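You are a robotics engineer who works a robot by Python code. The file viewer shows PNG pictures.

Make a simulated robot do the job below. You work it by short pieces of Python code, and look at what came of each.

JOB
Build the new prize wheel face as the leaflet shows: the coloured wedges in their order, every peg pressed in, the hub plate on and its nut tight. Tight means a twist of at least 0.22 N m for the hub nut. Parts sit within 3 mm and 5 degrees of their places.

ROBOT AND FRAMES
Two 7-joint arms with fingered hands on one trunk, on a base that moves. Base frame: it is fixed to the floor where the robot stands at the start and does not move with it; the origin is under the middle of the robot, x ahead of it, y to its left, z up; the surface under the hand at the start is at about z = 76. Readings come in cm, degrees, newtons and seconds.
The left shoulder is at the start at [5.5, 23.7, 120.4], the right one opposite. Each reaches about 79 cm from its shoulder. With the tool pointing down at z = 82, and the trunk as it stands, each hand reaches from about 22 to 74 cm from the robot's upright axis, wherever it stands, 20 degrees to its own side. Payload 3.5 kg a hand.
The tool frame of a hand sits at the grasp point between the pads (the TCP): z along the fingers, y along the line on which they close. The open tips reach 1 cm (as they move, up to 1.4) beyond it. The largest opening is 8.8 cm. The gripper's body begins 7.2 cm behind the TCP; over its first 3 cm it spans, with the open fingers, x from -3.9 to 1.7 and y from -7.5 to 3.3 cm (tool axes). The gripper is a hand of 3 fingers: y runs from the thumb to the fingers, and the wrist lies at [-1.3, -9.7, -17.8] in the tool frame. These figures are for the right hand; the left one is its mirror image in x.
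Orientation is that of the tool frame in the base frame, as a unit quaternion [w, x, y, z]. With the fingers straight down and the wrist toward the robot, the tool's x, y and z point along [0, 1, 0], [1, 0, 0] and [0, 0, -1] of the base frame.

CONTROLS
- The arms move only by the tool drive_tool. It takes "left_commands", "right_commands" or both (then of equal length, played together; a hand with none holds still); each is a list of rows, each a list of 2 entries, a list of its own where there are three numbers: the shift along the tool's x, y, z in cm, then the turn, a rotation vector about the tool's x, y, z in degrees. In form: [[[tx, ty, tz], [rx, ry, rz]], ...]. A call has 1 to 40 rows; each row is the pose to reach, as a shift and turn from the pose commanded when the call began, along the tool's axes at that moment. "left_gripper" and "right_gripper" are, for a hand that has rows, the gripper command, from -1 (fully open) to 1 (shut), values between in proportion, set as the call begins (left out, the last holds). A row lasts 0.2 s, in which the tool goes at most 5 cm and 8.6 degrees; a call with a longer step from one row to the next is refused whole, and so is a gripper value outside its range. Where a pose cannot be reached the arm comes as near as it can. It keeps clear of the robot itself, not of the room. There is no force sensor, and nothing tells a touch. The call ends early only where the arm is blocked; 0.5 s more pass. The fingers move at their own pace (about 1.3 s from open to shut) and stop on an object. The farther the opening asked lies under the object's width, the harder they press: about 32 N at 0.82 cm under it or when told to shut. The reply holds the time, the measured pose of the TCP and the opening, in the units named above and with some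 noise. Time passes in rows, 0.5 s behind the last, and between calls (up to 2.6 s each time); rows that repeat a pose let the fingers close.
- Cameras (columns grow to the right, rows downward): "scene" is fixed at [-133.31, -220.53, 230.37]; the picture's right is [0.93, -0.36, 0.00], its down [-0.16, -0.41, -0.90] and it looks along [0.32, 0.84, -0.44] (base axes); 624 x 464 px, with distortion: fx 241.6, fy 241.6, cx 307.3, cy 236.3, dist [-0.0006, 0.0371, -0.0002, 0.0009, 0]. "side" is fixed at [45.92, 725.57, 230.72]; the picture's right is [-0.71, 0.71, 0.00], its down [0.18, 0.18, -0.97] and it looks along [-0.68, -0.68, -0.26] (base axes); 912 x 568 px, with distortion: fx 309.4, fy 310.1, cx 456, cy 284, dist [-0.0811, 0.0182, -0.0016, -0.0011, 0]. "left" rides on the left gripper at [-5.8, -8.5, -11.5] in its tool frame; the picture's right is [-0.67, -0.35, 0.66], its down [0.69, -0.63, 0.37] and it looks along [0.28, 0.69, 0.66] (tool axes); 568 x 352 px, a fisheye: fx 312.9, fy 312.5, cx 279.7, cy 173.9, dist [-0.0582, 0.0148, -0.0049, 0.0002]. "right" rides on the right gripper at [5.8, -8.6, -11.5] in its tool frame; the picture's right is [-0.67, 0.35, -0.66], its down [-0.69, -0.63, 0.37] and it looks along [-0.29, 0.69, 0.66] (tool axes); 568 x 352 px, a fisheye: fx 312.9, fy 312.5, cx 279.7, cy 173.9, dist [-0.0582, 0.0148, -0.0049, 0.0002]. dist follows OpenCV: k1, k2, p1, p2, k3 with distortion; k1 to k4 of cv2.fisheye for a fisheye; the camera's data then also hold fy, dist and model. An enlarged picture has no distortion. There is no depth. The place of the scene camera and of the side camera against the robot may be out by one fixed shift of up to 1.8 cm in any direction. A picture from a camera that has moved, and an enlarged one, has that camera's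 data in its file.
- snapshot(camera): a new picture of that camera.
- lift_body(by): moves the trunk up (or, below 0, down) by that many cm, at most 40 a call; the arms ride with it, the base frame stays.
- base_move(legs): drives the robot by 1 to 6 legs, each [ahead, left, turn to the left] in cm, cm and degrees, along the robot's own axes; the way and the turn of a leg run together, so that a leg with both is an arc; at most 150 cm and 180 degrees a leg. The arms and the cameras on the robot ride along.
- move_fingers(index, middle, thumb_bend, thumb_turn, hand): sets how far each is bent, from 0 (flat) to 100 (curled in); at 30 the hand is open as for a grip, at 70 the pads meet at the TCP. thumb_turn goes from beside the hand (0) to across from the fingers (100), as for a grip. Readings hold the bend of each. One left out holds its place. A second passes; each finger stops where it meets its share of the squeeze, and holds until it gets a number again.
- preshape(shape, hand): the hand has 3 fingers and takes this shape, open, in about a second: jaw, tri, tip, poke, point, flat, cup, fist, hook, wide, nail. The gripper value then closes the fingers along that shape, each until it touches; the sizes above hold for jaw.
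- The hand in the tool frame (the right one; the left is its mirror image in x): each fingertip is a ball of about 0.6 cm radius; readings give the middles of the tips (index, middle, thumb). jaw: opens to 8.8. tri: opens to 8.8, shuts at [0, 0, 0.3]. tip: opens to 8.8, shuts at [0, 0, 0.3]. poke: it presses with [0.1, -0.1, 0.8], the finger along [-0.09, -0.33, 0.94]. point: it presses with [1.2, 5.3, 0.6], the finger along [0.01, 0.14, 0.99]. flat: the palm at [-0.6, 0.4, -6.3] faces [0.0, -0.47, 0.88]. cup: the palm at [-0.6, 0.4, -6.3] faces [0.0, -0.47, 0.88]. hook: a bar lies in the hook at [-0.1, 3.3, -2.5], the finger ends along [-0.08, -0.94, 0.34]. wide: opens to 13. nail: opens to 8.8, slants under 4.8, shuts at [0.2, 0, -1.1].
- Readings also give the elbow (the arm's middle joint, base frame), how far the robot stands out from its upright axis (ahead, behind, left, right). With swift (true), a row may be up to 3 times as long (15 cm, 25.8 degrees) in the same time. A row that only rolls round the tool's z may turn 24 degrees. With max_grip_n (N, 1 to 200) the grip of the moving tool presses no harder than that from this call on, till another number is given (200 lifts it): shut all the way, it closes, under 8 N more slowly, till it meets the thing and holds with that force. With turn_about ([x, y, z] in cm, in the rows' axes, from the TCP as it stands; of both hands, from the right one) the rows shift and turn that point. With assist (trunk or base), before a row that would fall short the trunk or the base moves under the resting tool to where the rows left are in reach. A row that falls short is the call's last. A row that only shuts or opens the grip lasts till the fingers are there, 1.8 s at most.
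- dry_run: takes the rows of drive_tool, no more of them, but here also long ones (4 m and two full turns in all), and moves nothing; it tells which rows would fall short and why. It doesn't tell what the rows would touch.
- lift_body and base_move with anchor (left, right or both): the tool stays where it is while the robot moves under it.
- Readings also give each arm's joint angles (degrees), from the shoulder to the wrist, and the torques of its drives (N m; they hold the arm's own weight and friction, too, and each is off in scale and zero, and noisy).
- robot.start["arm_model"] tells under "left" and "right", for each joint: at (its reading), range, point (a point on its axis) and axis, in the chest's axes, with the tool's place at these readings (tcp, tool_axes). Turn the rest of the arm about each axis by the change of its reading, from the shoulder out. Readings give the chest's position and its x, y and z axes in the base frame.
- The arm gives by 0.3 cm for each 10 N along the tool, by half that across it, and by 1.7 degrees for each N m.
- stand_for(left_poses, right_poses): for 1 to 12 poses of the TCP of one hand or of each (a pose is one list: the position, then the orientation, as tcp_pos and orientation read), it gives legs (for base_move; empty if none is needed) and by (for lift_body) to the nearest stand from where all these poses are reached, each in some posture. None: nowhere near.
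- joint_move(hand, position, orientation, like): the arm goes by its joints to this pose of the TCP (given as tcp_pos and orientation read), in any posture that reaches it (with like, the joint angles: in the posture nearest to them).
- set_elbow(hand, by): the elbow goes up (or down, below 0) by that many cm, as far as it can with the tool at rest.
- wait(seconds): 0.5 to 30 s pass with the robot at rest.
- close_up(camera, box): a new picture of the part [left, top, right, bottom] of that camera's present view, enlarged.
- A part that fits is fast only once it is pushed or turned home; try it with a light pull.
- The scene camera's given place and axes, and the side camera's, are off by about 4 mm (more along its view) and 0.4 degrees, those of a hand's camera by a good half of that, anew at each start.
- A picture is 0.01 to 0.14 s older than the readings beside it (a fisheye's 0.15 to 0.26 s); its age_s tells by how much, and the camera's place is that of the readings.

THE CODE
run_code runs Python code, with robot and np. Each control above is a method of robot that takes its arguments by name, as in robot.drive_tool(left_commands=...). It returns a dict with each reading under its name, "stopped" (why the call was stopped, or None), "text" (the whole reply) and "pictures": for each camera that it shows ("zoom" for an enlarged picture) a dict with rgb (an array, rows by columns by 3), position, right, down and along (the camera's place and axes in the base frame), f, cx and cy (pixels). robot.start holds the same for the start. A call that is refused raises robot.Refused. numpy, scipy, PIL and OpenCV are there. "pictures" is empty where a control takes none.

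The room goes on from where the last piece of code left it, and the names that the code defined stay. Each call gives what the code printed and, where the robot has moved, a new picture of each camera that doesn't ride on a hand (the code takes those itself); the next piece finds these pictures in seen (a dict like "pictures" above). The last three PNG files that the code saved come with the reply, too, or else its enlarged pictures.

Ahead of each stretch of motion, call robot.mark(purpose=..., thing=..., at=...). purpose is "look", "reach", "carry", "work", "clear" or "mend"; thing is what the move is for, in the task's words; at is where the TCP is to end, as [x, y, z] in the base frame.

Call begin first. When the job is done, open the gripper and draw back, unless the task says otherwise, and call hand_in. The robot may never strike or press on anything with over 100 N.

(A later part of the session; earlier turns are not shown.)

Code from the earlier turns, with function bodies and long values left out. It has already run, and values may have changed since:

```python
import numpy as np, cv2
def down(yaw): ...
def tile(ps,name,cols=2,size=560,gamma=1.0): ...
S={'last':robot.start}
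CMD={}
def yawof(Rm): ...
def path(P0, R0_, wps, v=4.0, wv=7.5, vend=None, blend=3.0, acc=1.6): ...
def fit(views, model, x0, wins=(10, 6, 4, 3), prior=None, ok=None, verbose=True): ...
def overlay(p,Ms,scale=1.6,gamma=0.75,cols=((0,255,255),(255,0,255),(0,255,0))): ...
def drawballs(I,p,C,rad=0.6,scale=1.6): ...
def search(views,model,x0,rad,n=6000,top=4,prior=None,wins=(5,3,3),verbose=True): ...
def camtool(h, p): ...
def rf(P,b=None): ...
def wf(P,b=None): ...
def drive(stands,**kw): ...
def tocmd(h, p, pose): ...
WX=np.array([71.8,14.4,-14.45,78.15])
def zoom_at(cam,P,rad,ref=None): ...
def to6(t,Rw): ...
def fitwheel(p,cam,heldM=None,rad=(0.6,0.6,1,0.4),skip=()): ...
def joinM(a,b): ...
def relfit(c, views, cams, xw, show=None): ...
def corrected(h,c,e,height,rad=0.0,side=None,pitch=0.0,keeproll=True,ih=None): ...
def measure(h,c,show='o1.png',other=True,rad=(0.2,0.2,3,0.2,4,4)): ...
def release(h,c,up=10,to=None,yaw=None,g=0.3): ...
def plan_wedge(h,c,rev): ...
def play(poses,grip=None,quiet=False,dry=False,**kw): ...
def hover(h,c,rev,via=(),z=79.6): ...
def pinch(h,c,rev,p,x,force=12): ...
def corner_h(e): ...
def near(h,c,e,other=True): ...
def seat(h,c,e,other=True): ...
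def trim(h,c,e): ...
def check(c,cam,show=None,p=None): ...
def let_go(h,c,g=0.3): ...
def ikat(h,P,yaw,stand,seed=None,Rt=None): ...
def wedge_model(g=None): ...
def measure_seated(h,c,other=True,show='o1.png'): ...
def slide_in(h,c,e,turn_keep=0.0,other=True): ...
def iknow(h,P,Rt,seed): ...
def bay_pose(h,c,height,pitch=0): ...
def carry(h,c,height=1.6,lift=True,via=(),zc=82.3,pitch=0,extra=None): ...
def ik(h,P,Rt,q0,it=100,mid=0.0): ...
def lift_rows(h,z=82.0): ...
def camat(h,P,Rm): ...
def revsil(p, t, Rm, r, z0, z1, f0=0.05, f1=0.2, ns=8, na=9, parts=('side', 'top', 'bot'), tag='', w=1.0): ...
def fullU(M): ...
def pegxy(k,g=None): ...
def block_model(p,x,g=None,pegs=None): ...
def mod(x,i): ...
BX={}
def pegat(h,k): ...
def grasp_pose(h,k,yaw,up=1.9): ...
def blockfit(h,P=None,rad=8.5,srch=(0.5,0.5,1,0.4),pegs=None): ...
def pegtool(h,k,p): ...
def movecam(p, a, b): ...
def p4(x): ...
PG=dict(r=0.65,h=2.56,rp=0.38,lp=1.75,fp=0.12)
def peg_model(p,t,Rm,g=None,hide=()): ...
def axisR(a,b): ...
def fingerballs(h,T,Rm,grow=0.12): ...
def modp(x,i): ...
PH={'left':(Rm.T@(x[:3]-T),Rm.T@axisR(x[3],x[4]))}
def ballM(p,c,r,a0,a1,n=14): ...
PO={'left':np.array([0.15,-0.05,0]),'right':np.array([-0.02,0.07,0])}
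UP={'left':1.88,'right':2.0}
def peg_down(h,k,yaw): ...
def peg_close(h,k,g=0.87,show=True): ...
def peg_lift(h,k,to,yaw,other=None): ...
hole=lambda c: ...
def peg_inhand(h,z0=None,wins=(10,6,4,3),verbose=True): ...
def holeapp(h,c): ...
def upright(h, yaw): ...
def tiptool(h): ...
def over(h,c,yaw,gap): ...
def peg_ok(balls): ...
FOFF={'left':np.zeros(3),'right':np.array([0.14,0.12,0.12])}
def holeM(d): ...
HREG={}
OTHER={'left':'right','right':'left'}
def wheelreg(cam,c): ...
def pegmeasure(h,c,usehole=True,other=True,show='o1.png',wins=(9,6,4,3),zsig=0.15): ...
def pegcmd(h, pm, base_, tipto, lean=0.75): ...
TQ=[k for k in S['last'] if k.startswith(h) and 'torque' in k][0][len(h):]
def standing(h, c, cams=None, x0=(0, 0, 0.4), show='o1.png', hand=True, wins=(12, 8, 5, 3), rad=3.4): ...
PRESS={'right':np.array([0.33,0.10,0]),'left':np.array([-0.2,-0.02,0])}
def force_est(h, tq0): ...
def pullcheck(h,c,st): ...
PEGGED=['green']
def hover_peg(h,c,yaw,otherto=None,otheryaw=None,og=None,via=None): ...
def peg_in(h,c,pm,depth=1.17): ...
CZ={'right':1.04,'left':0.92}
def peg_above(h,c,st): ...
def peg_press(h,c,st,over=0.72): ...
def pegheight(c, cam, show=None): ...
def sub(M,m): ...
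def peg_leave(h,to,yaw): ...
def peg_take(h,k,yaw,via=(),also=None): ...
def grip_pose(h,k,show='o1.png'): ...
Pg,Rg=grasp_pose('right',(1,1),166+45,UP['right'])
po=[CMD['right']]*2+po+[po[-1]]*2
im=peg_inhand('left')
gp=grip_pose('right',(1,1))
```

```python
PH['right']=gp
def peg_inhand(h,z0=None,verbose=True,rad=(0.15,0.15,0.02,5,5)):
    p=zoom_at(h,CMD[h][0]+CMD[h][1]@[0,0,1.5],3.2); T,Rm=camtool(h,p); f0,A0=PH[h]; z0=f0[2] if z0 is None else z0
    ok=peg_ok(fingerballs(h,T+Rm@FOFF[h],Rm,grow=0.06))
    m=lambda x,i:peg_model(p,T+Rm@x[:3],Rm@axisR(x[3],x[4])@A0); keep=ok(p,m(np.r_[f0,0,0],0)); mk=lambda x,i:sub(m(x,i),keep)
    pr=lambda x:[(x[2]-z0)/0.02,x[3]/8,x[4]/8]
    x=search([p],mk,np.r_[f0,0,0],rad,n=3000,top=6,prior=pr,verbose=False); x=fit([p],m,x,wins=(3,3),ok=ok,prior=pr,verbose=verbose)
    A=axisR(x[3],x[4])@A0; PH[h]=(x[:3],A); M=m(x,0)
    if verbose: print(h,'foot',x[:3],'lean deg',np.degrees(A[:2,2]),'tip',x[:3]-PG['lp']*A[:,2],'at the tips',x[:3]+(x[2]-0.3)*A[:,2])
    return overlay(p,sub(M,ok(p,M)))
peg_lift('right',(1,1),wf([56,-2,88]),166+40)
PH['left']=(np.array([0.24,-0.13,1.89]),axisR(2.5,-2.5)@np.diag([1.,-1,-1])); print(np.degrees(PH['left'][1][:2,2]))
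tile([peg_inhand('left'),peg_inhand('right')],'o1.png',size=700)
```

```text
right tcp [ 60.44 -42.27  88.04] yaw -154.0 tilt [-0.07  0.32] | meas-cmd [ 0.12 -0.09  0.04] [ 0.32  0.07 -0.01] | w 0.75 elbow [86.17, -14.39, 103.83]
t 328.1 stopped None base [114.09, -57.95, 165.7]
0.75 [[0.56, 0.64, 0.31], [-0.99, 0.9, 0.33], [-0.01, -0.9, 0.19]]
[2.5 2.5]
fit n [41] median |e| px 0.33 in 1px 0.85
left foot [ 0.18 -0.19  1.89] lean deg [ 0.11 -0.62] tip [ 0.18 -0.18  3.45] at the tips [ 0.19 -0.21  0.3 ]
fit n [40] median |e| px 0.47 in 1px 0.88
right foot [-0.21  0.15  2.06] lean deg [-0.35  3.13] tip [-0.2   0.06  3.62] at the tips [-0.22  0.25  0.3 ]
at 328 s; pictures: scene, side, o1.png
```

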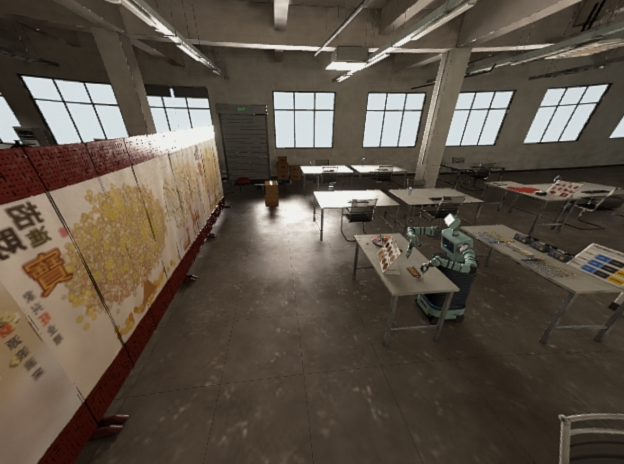

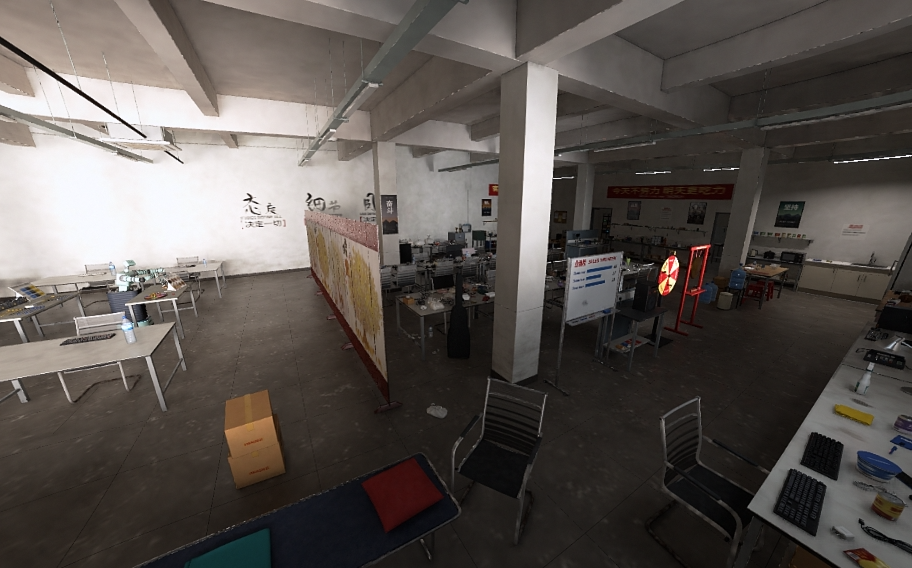

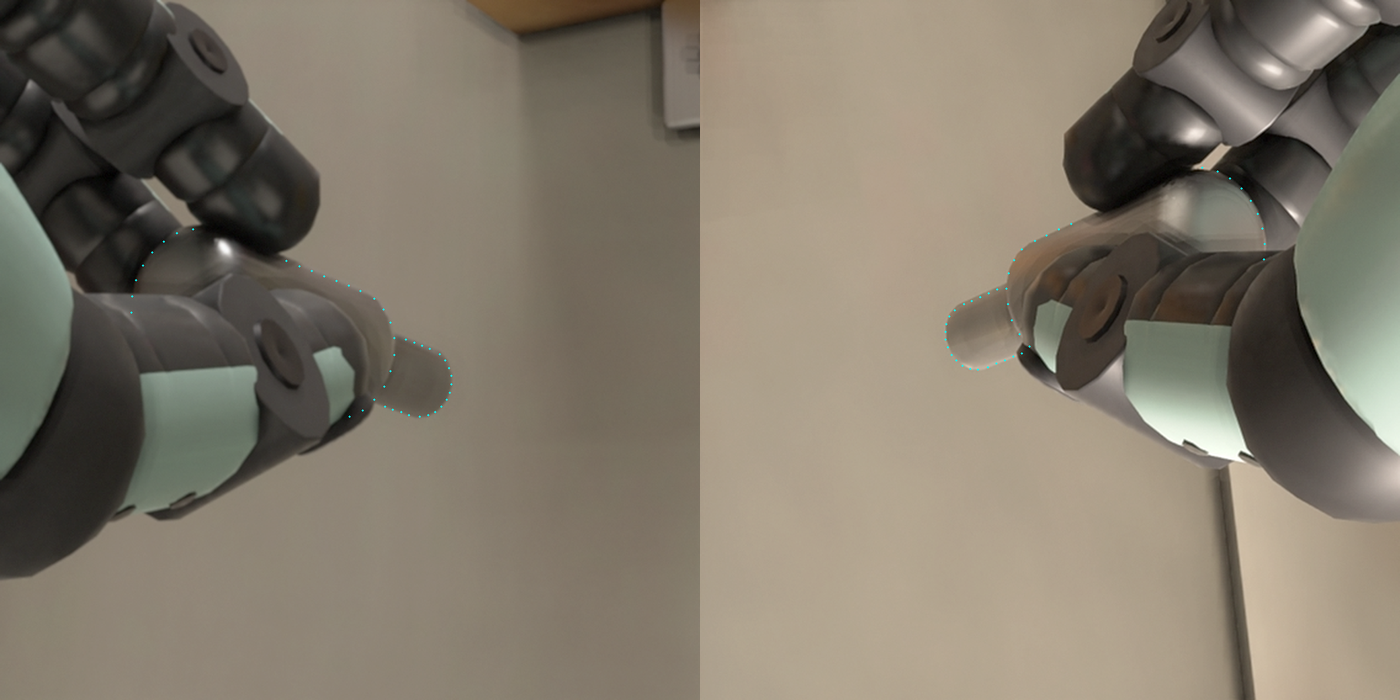

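```python
robot.mark(purpose='carry',thing='pegs',at=[float(a) for a in hole('pink')+[0,0,7]])
drive([(124.8,28.5,166.0)])
p=zoom_at('right',[WX[0],WX[1],79],17); xw,Ml=fitwheel(p,'right',rad=(1.0,1.0,1,0.4)); print(xw)
peg_inhand('right')
print(rf(hole('pink')),rf(hole('white')))
hover_peg('right','pink',166+40,wf([62,rf(hole('white'))[1]+6,88]),166-55)
def measure_hover(h,c):
    pm=pegmeasure(h,c,show=None); HREG[OTHER[h],c]=0.5*(HREG['right',c]+HREG['left',c]); return pegmeasure(h,c,usehole=False,wins=(5,4,3))
h,c='right','pink'; pm=measure_hover(h,c)
```

```text
legs [[0.07, -57.13, 0.3]]
at v,u [124.88  28.47] heading 166.4 stopped None t 331.9
fit n [1173] median |e| px 0.13 in 1px 0.95
[ 71.55  14.07 -14.27  77.8   -0.24   0.07]
fit n [41] median |e| px 0.29 in 1px 0.83
right foot [-0.15  0.12  2.06] lean deg [-0.24  2.23] tip [-0.14  0.06  3.62] at the tips [-0.15  0.19  0.3 ]
[ 68.08 -12.97  78.95] [68.36  6.12 78.95]
12 rows: every row is in reach
right tcp [64.83 25.63 83.44] yaw -154.2 tilt [-2.11 -0.57] | meas-cmd [-0.07  0.01 -0.04] [ 0.18 -0.   -0.17] | w 0.69 elbow [100.41, 42.21, 100.61]
left tcp [64.94  0.33 88.16] yaw 111.1 tilt [ 0.04 -0.23] | meas-cmd [-0.01  0.12  0.16] [-0.23 -0.04  0.09] | w 0.73 elbow [84.05, -32.55, 101.56]
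t 334.8 stopped None base [128.06, -2.59, 166.4]
fit n [833] median |e| px 0.13 in 1px 0.98
fit n [1001] median |e| px 0.18 in 1px 0.98
  wedge hole off right [0.07 0.02]
  wedge hole off left [ 0.02 -0.07]
fit n [39, 53] median |e| px 0.37 in 1px 0.89
right pink tip [-0.29 -0.12  1.2 ] foot [-0.3  -0.12  2.76] lean [-0.36 -0.  ] | in hand [-0.2   0.17  2.11] [-0.69  2.48]
fit n [831] median |e| px 0.13 in 1px 0.98
fit n [997] median |e| px 0.18 in 1px 0.99
fit n [39, 53] median |e| px 0.41 in 1px 0.88
right pink tip [-0.33 -0.12  1.18] foot [-0.34 -0.12  2.74] lean [-0.49 -0.02] | in hand [-0.22  0.19  2.14] [-0.75  2.63]
at 335 s; pictures: scene, side, o1.png
```

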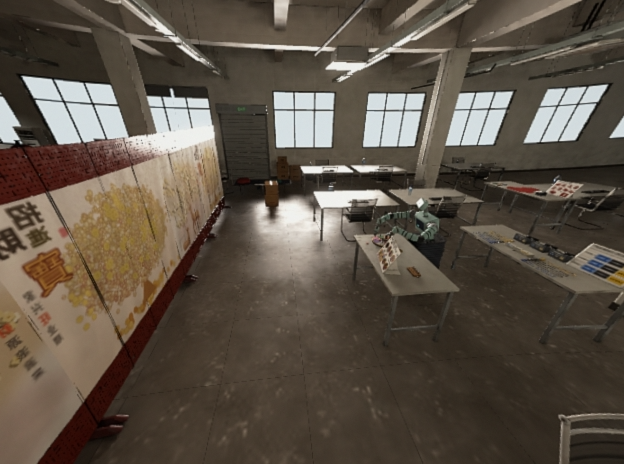

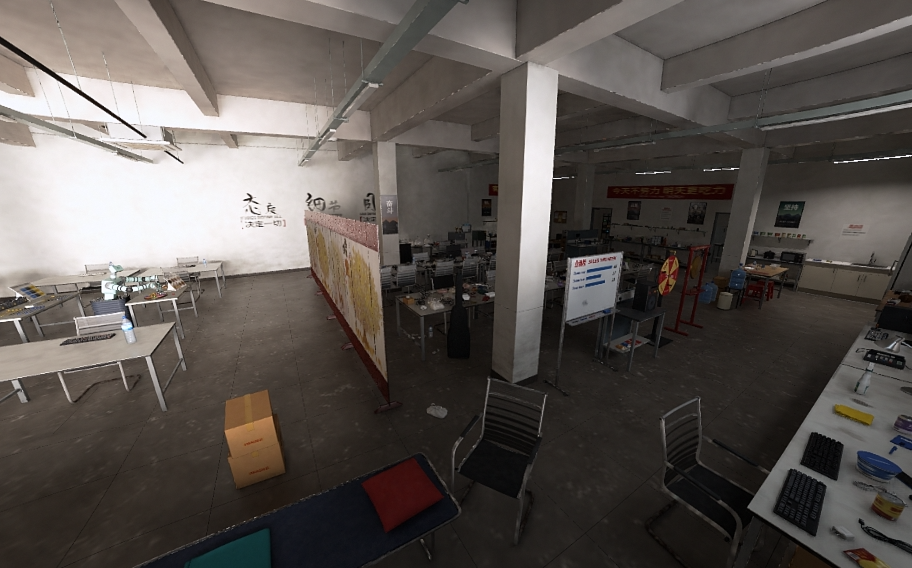

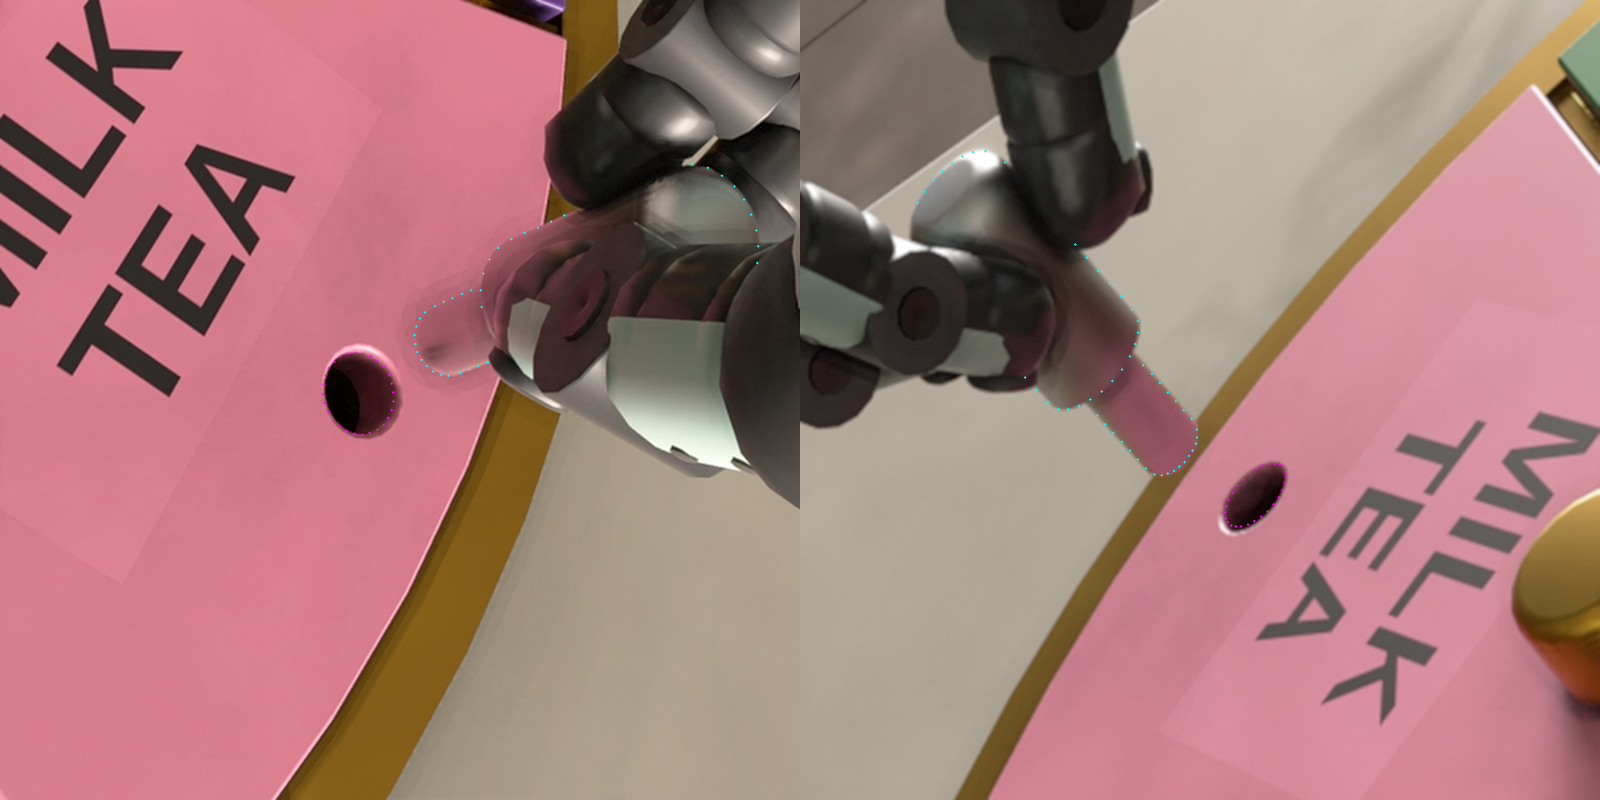

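```python
pm['tip']=pm['tip']+[0.02,0,0]
st=peg_in(h,c,pm,depth=1.35)
```

```text
right tcp [65.15 25.82 81.19] yaw -154.3 tilt [-2.53 -0.58] | meas-cmd [-0.02  0.08  0.24] [ 0.18  0.04 -0.27] | w 0.64 elbow [101.22, 41.95, 99.6]
t 337.3 stopped None base [128.06, -2.59, 166.4]
fit n [823] median |e| px 0.13 in 1px 0.97
fit n [1001] median |e| px 0.19 in 1px 0.99
fit n [14, 28] median |e| px 0.53 in 1px 0.79
pink lean [-0.64  1.48] shoulder 0.569 top [-0.05  0.1   3.13] | tool [ 0.4  -0.11  2.6 ] top in tool [-0.39  0.34 -0.51]
at 337 s; pictures: scene, side, o1.png
```

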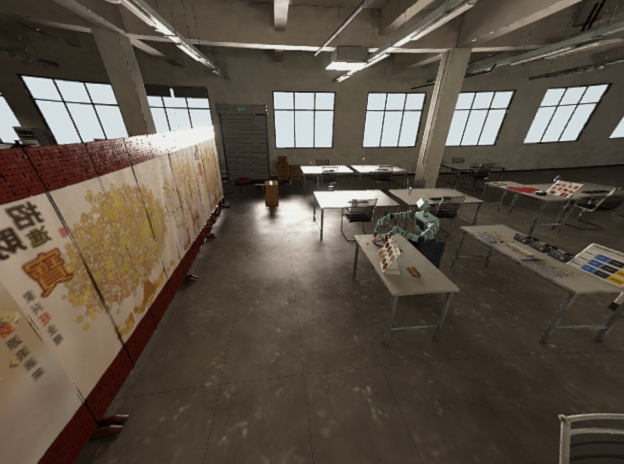

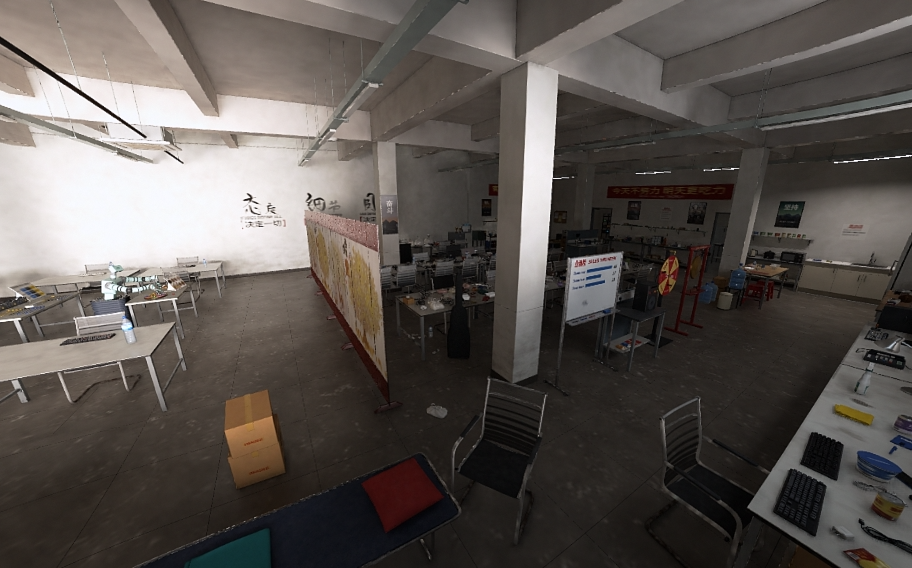

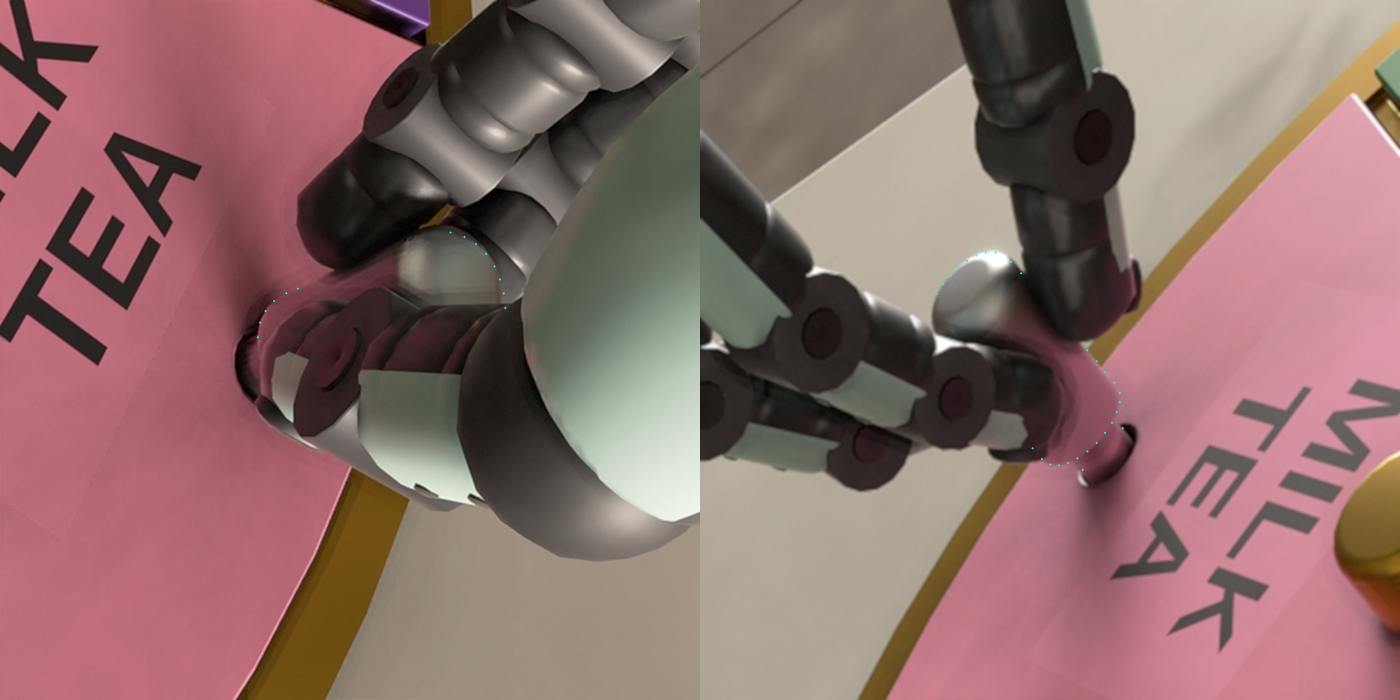

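```python
def peg_home(h,c,st,over=0.9):
    B0=CMD[h]; T=st['T']; Rv=down(yawof(B0[1])); Pm=B0[0]
    d=-Rv@PRESS[h]-T; z=st['x'][2]+PG['h']+(1.04 if h=='right' else 0.92)+0.75
    up_=Pm+[0,0,z-T[2]]; end=up_+[d[0],d[1],0]
    robot.mark(purpose='work',thing='peg',at=[float(a) for a in end-[0,0,2.0]])
    play({h:[B0]+path(*B0,[(up_-[0,0,0.7],Rv),(end,Rv)],v=0.9,wv=1.5,blend=0.4)+[(end,Rv)]},{h:0.6},quiet=True)
    st=standing(h,c,x0=(0,0,st['x'][2]),show='o2.png')
    if not(abs(st['x'][0])<5 and abs(st['x'][1])<5 and st['x'][2]<0.85): print('NOT PRESSED'); return st
    B0=CMD[h]; T,Rm=st['T'],st['Rm']; d=-Rm@PRESS[h]+np.r_[0.3*st['top'][:2],0]-T; d[2]=0; zs=PG['h']+CZ[h]
    s_=(B0[0]+d,B0[1]); b_=(B0[0]+d+[0,0,zs-over-T[2]],B0[1]); tq0=np.array(S['last'][h+TQ])
    ps=[B0,s_]+path(*s_,[b_],v=0.36,vend=0.3); ps+=[ps[-1]]
    play({h:ps},{h:1.0},max_grip_n=32); print('force',force_est(h,tq0),S['last'][h+'_fingertips'])
    s2=standing(h,c,x0=(0,0,0.1)); s2['cmdz']=zs-over; return s2
st=peg_home(h,c,st)
```

```text
fit n [854] median |e| px 0.14 in 1px 0.98
fit n [998] median |e| px 0.18 in 1px 0.99
fit n [37, 48] median |e| px 0.30 in 1px 0.81
pink lean [-0.09  0.48] shoulder 0.58 top [-0.03  0.06  3.14] | tool [-0.06  0.37  4.71] top in tool [0.31 0.11 1.57]
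right tcp [64.63 26.31 82.16] yaw -154.3 tilt [-0.41 -0.01] | meas-cmd [-0.09  0.13  0.89] [-0.01  0.41 -0.28] | w 0.02 elbow [100.52, 41.24, 100.32]
t 342.5 stopped None base [128.06, -2.59, 166.4]
force [-2.3   0.83 17.63] [[0.49, -0.34, 0.07], [-0.97, -0.2, 0.16], [-0.19, 0.19, 0.0]]
fit n [846] median |e| px 0.14 in 1px 0.98
fit n [992] median |e| px 0.18 in 1px 0.99
fit n [35, 39] median |e| px 0.41 in 1px 0.74
pink lean [ 0.52 -0.13] shoulder -0.122 top [-0.01  0.03  2.44] | tool [-0.21  0.32  3.59] top in tool [ 0.36 -0.06  1.15]
at 343 s; pictures: scene, side, o2.png, o1.png
```

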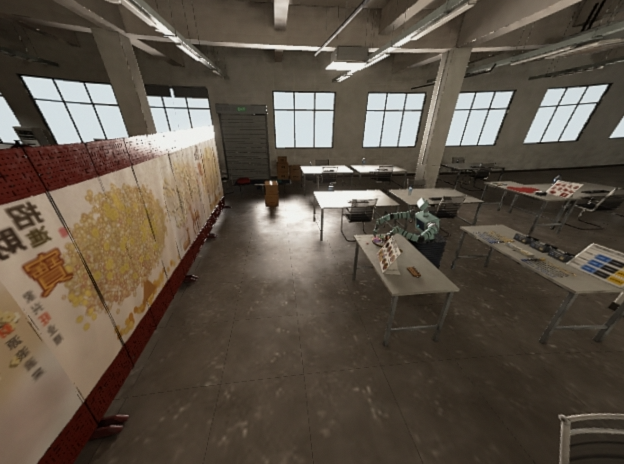

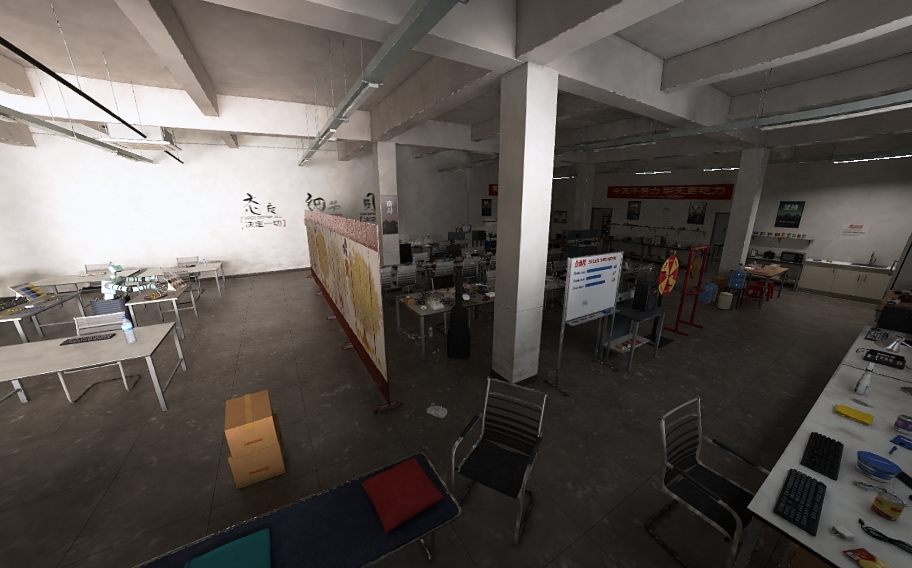

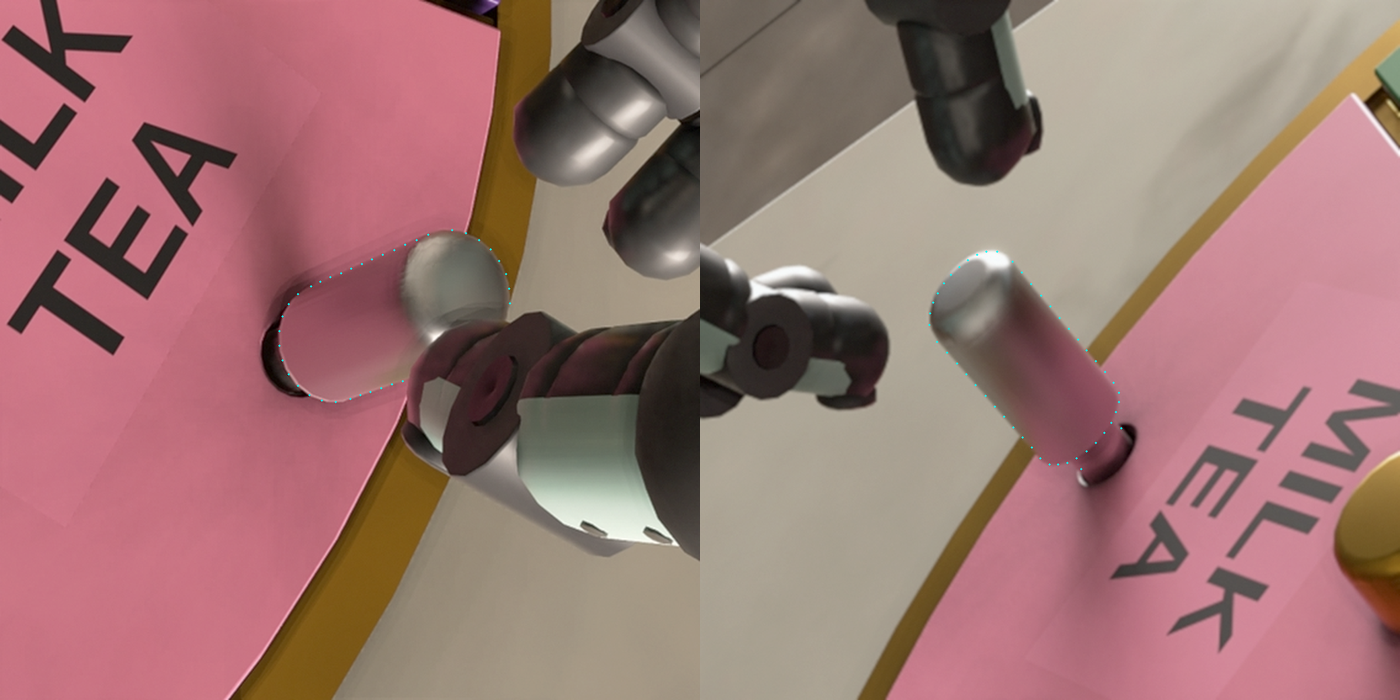

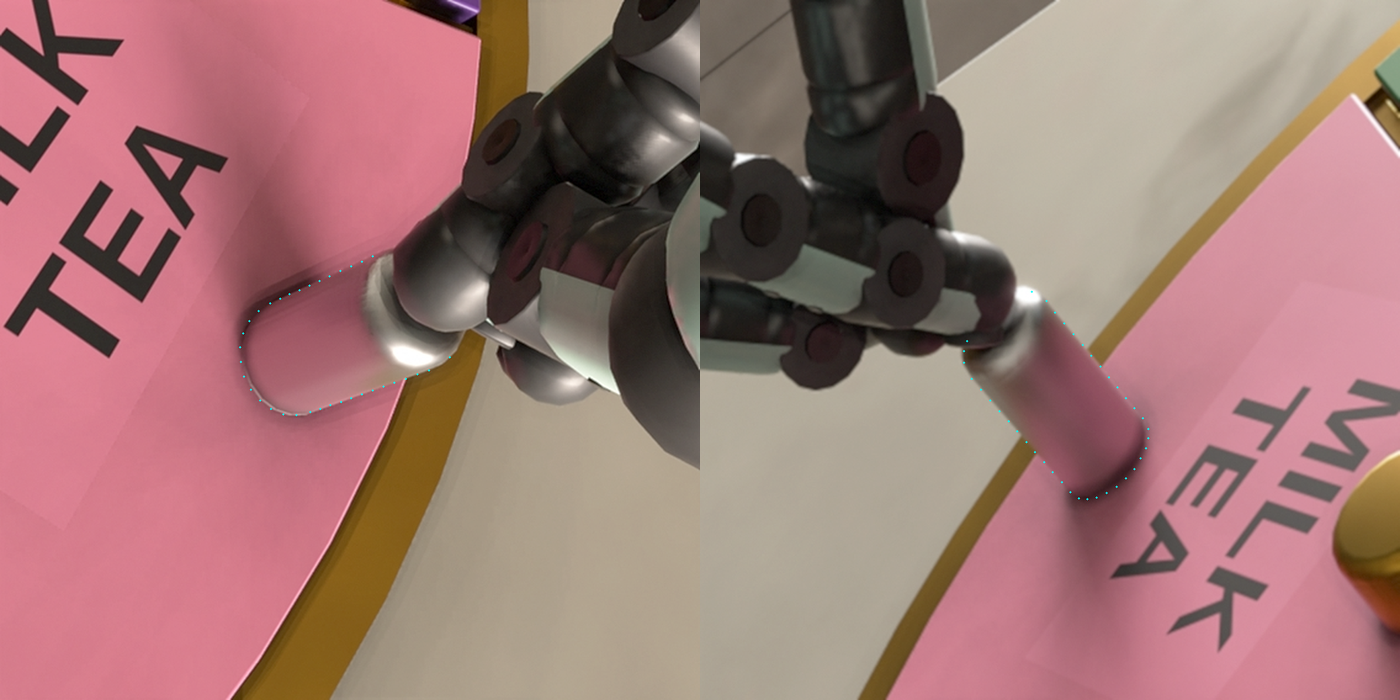

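```python
PEGGED.append('pink')
p=zoom_at('left',[WX[0],WX[1],79],17); xw,Ml=fitwheel(p,'left',rad=(0.7,0.7,1,0.4)); peg_inhand('left')
hover_peg('left','white',166-40,wf([58,-14,88]),166+55)
h,c='left','white'; pm=measure_hover(h,c)
```

```text
fit n [1188] median |e| px 0.21 in 1px 0.95
fit n [37] median |e| px 0.28 in 1px 0.92
left foot [ 0.17 -0.28  1.89] lean deg [-0.99 -0.42] tip [ 0.2  -0.27  3.45] at the tips [ 0.14 -0.29  0.3 ]
11 rows: every row is in reach
left tcp [60.45  7.98 83.7 ] yaw 126.0 tilt [ 0.98 -0.04] | meas-cmd [ 0.1   0.05 -0.02] [-0.29  0.07 -0.  ] | w 0.58 elbow [82.6, -23.47, 100.25]
right tcp [75.   24.78 87.98] yaw -139.3 tilt [0.2  0.16] | meas-cmd [ 0.02  0.12 -0.02] [ 0.16 -0.2  -0.29] | w 0.02 elbow [105.96, 46.96, 103.34]
t 345.2 stopped None base [128.06, -2.59, 166.4]
fit n [832] median |e| px 0.17 in 1px 0.98
fit n [884] median |e| px 0.16 in 1px 0.99
  wedge hole off left [ 0.09 -0.07]
  wedge hole off right [0.   0.05]
fit n [44, 53] median |e| px 0.58 in 1px 0.81
left white tip [-0.05  0.05  1.17] foot [-0.09  0.08  2.72] lean [-1.48  1.15] | in hand [ 0.24 -0.23  1.98] [-0.38  1.34]
fit n [835] median |e| px 0.17 in 1px 0.98
fit n [887] median |e| px 0.17 in 1px 0.98
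fit n [43, 49] median |e| px 0.47 in 1px 0.71
left white tip [-0.1   0.08  1.14] foot [-0.13  0.1   2.7 ] lean [-1.1   0.74] | in hand [ 0.26 -0.19  2.01] [-0.45  0.8 ]
at 345 s; pictures: scene, side, o1.png
```

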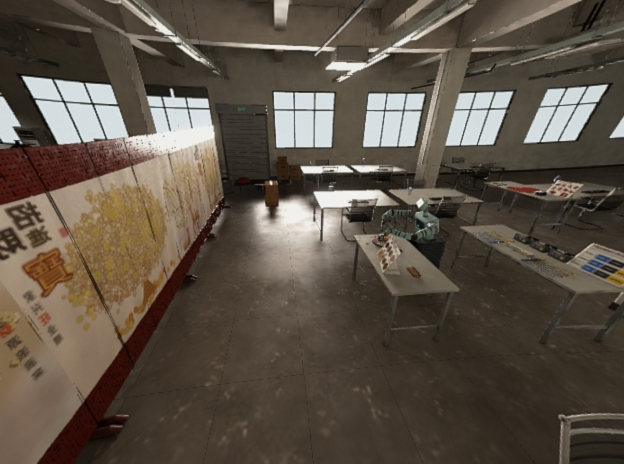

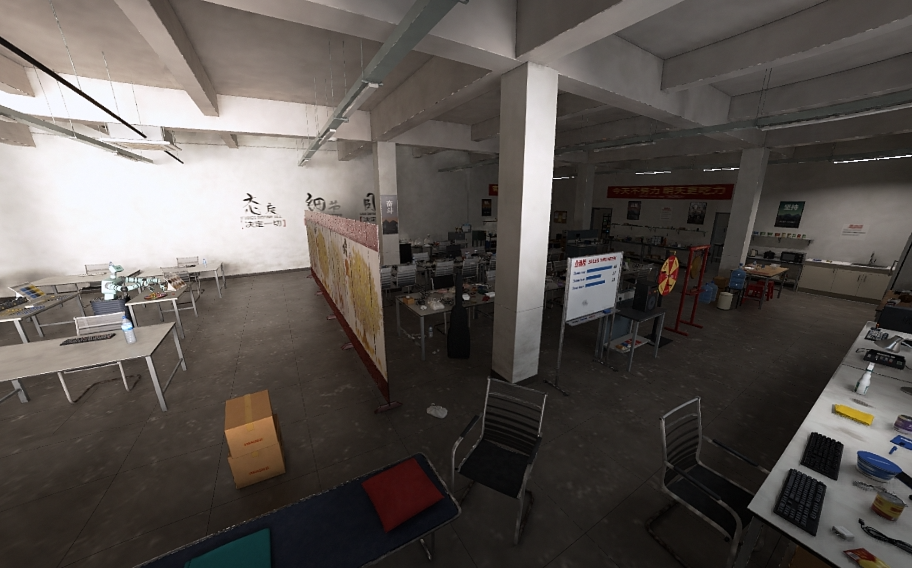

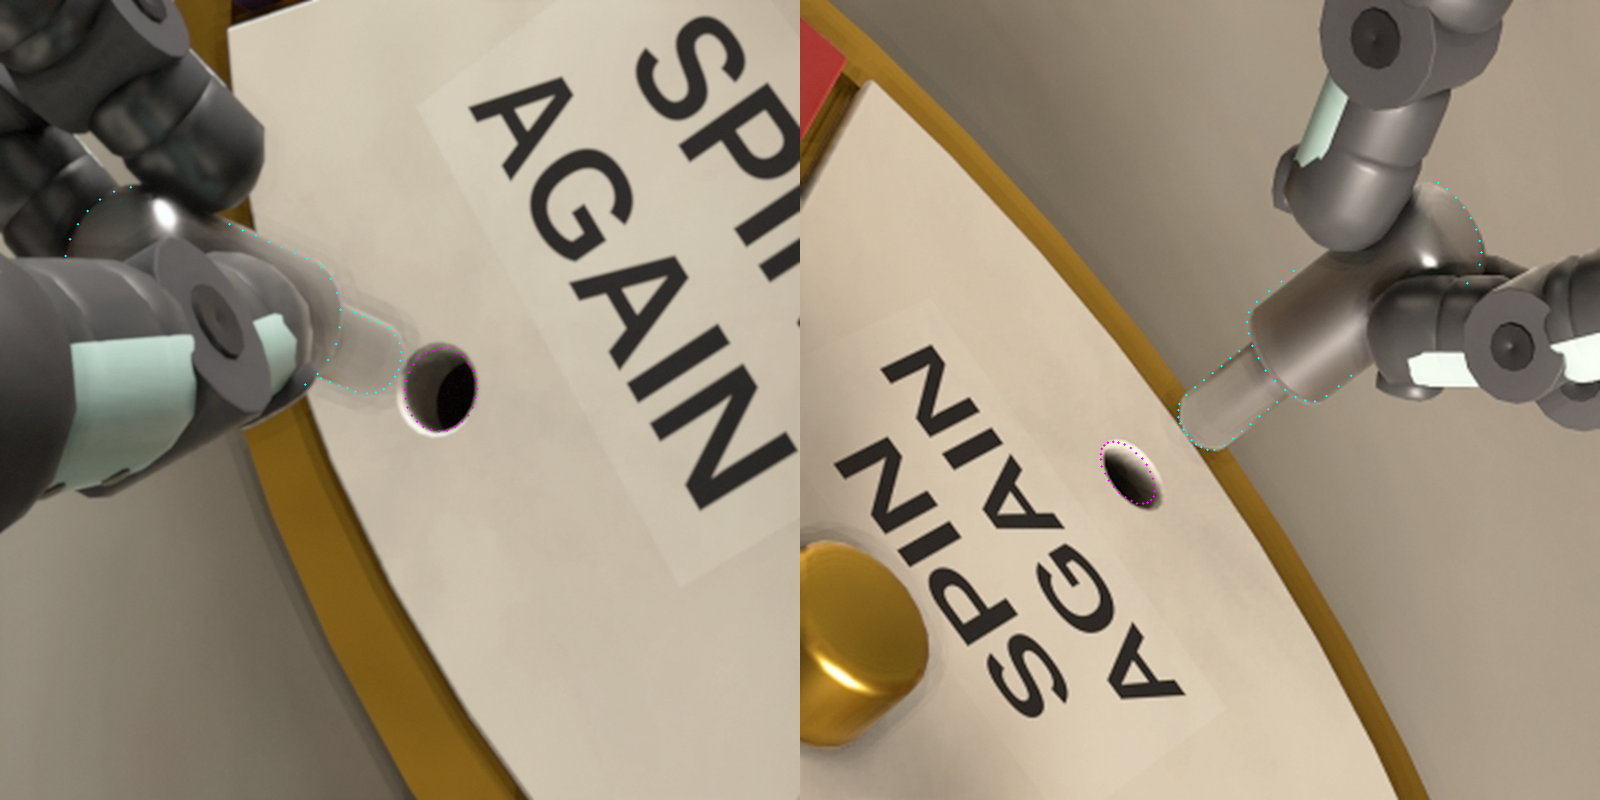

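```python
av=np.array([0.045,-0.01]); HREG['left',c]=av; HREG['right',c]=av
pm=pegmeasure(h,c,usehole=False,wins=(5,4,3),show=None)
def measure_hover(h,c):
    pm=pegmeasure(h,c,show=None); av=0.5*(HREG['right',c]+HREG['left',c]); HREG['left',c]=av; HREG['right',c]=av; return pegmeasure(h,c,usehole=False,wins=(5,4,3))
st=peg_in(h,c,pm,depth=1.35)
```

```text
fit n [835] median |e| px 0.17 in 1px 0.98
fit n [892] median |e| px 0.17 in 1px 0.98
fit n [40, 28] median |e| px 0.46 in 1px 0.82
left white tip [-0.09  0.03  1.09] foot [-0.11  0.05  2.65] lean [-0.98  0.78] | in hand [ 0.28 -0.16  2.06] [-0.57  0.75]
left tcp [60.42  7.94 81.45] yaw 126.0 tilt [0.33 0.83] | meas-cmd [-0.03  0.07  0.17] [ 0.   -0.02  0.01] | w 0.61 elbow [83.02, -24.17, 99.15]
t 347.7 stopped None base [128.06, -2.59, 166.4]
fit n [903] median |e| px 0.21 in 1px 0.97
fit n [889] median |e| px 0.17 in 1px 0.98
fit n [13, 28] median |e| px 0.30 in 1px 0.85
white lean [-3.23  2.22] shoulder 0.604 top [-0.25  0.17  3.15] | tool [0.09 0.33 2.45] top in tool [ 0.35  0.07 -0.71]
at 348 s; pictures: scene, side, o1.png
```

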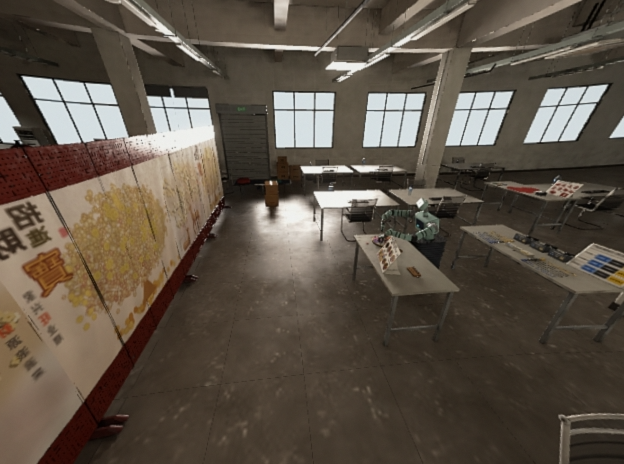

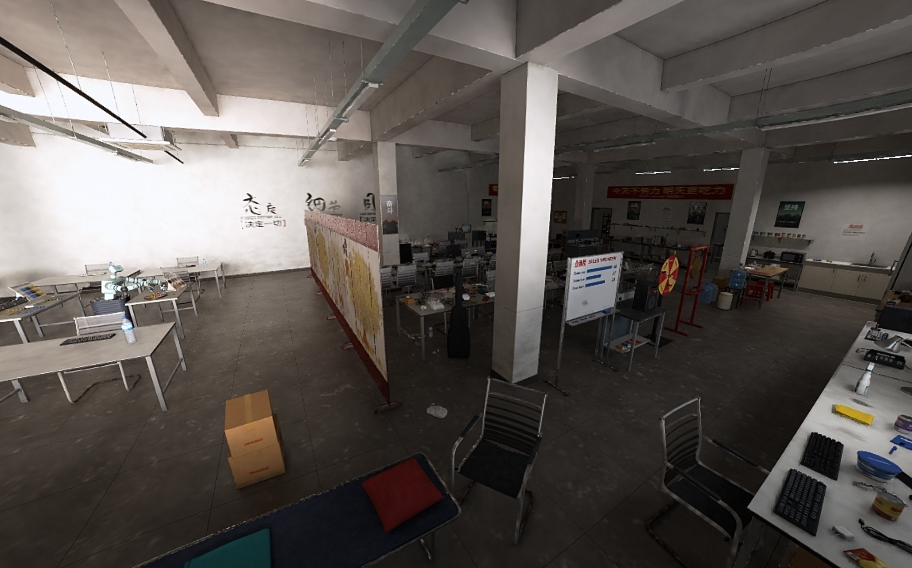

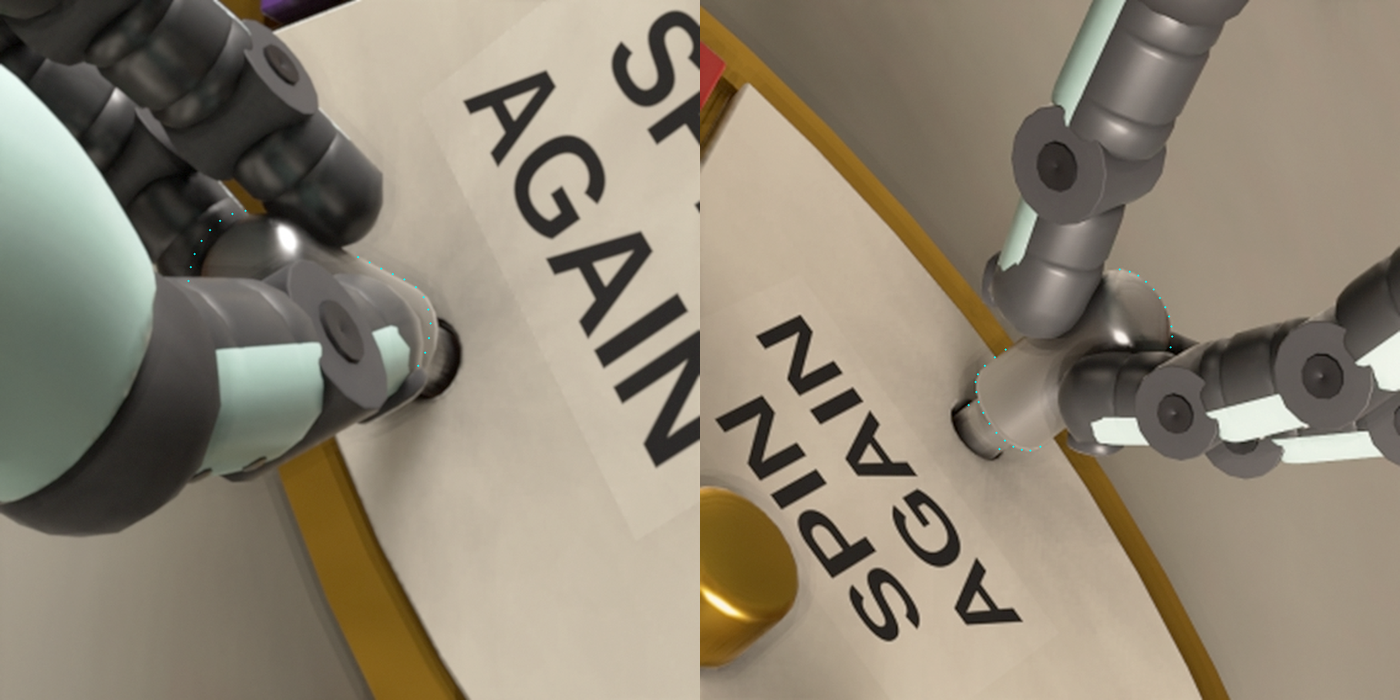

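```python
st=peg_home(h,c,st)
```

```text
fit n [849] median |e| px 0.19 in 1px 0.98
fit n [879] median |e| px 0.17 in 1px 0.99
fit n [25, 46] median |e| px 0.37 in 1px 0.87
white lean [-3.03  1.44] shoulder 0.605 top [-0.23  0.12  3.16] | tool [-0.06 -0.12  4.7 ] top in tool [0.01 0.29 1.54]
left tcp [60.13  7.79 81.93] yaw 125.9 tilt [-0.11 -0.04] | meas-cmd [0.17 0.33 0.7 ] [-0.04  0.11 -0.11] | w 0.0 elbow [82.84, -23.62, 99.36]
t 352.8 stopped None base [128.06, -2.59, 166.4]
force [-5.46  4.03 13.35] [[-0.41, -0.43, -0.15], [0.87, 0.03, 0.19], [0.03, 0.74, -0.21]]
fit n [883] median |e| px 0.22 in 1px 0.96
fit n [872] median |e| px 0.17 in 1px 0.99
fit n [31, 34] median |e| px 0.61 in 1px 0.77
white lean [ 0.72 -2.56] shoulder -0.056 top [-0.01 -0.18  2.5 ] | tool [-0.35  0.05  2.88] top in tool [-0.14 -0.38  0.38]
at 353 s; pictures: scene, side, o2.png, o1.png
```

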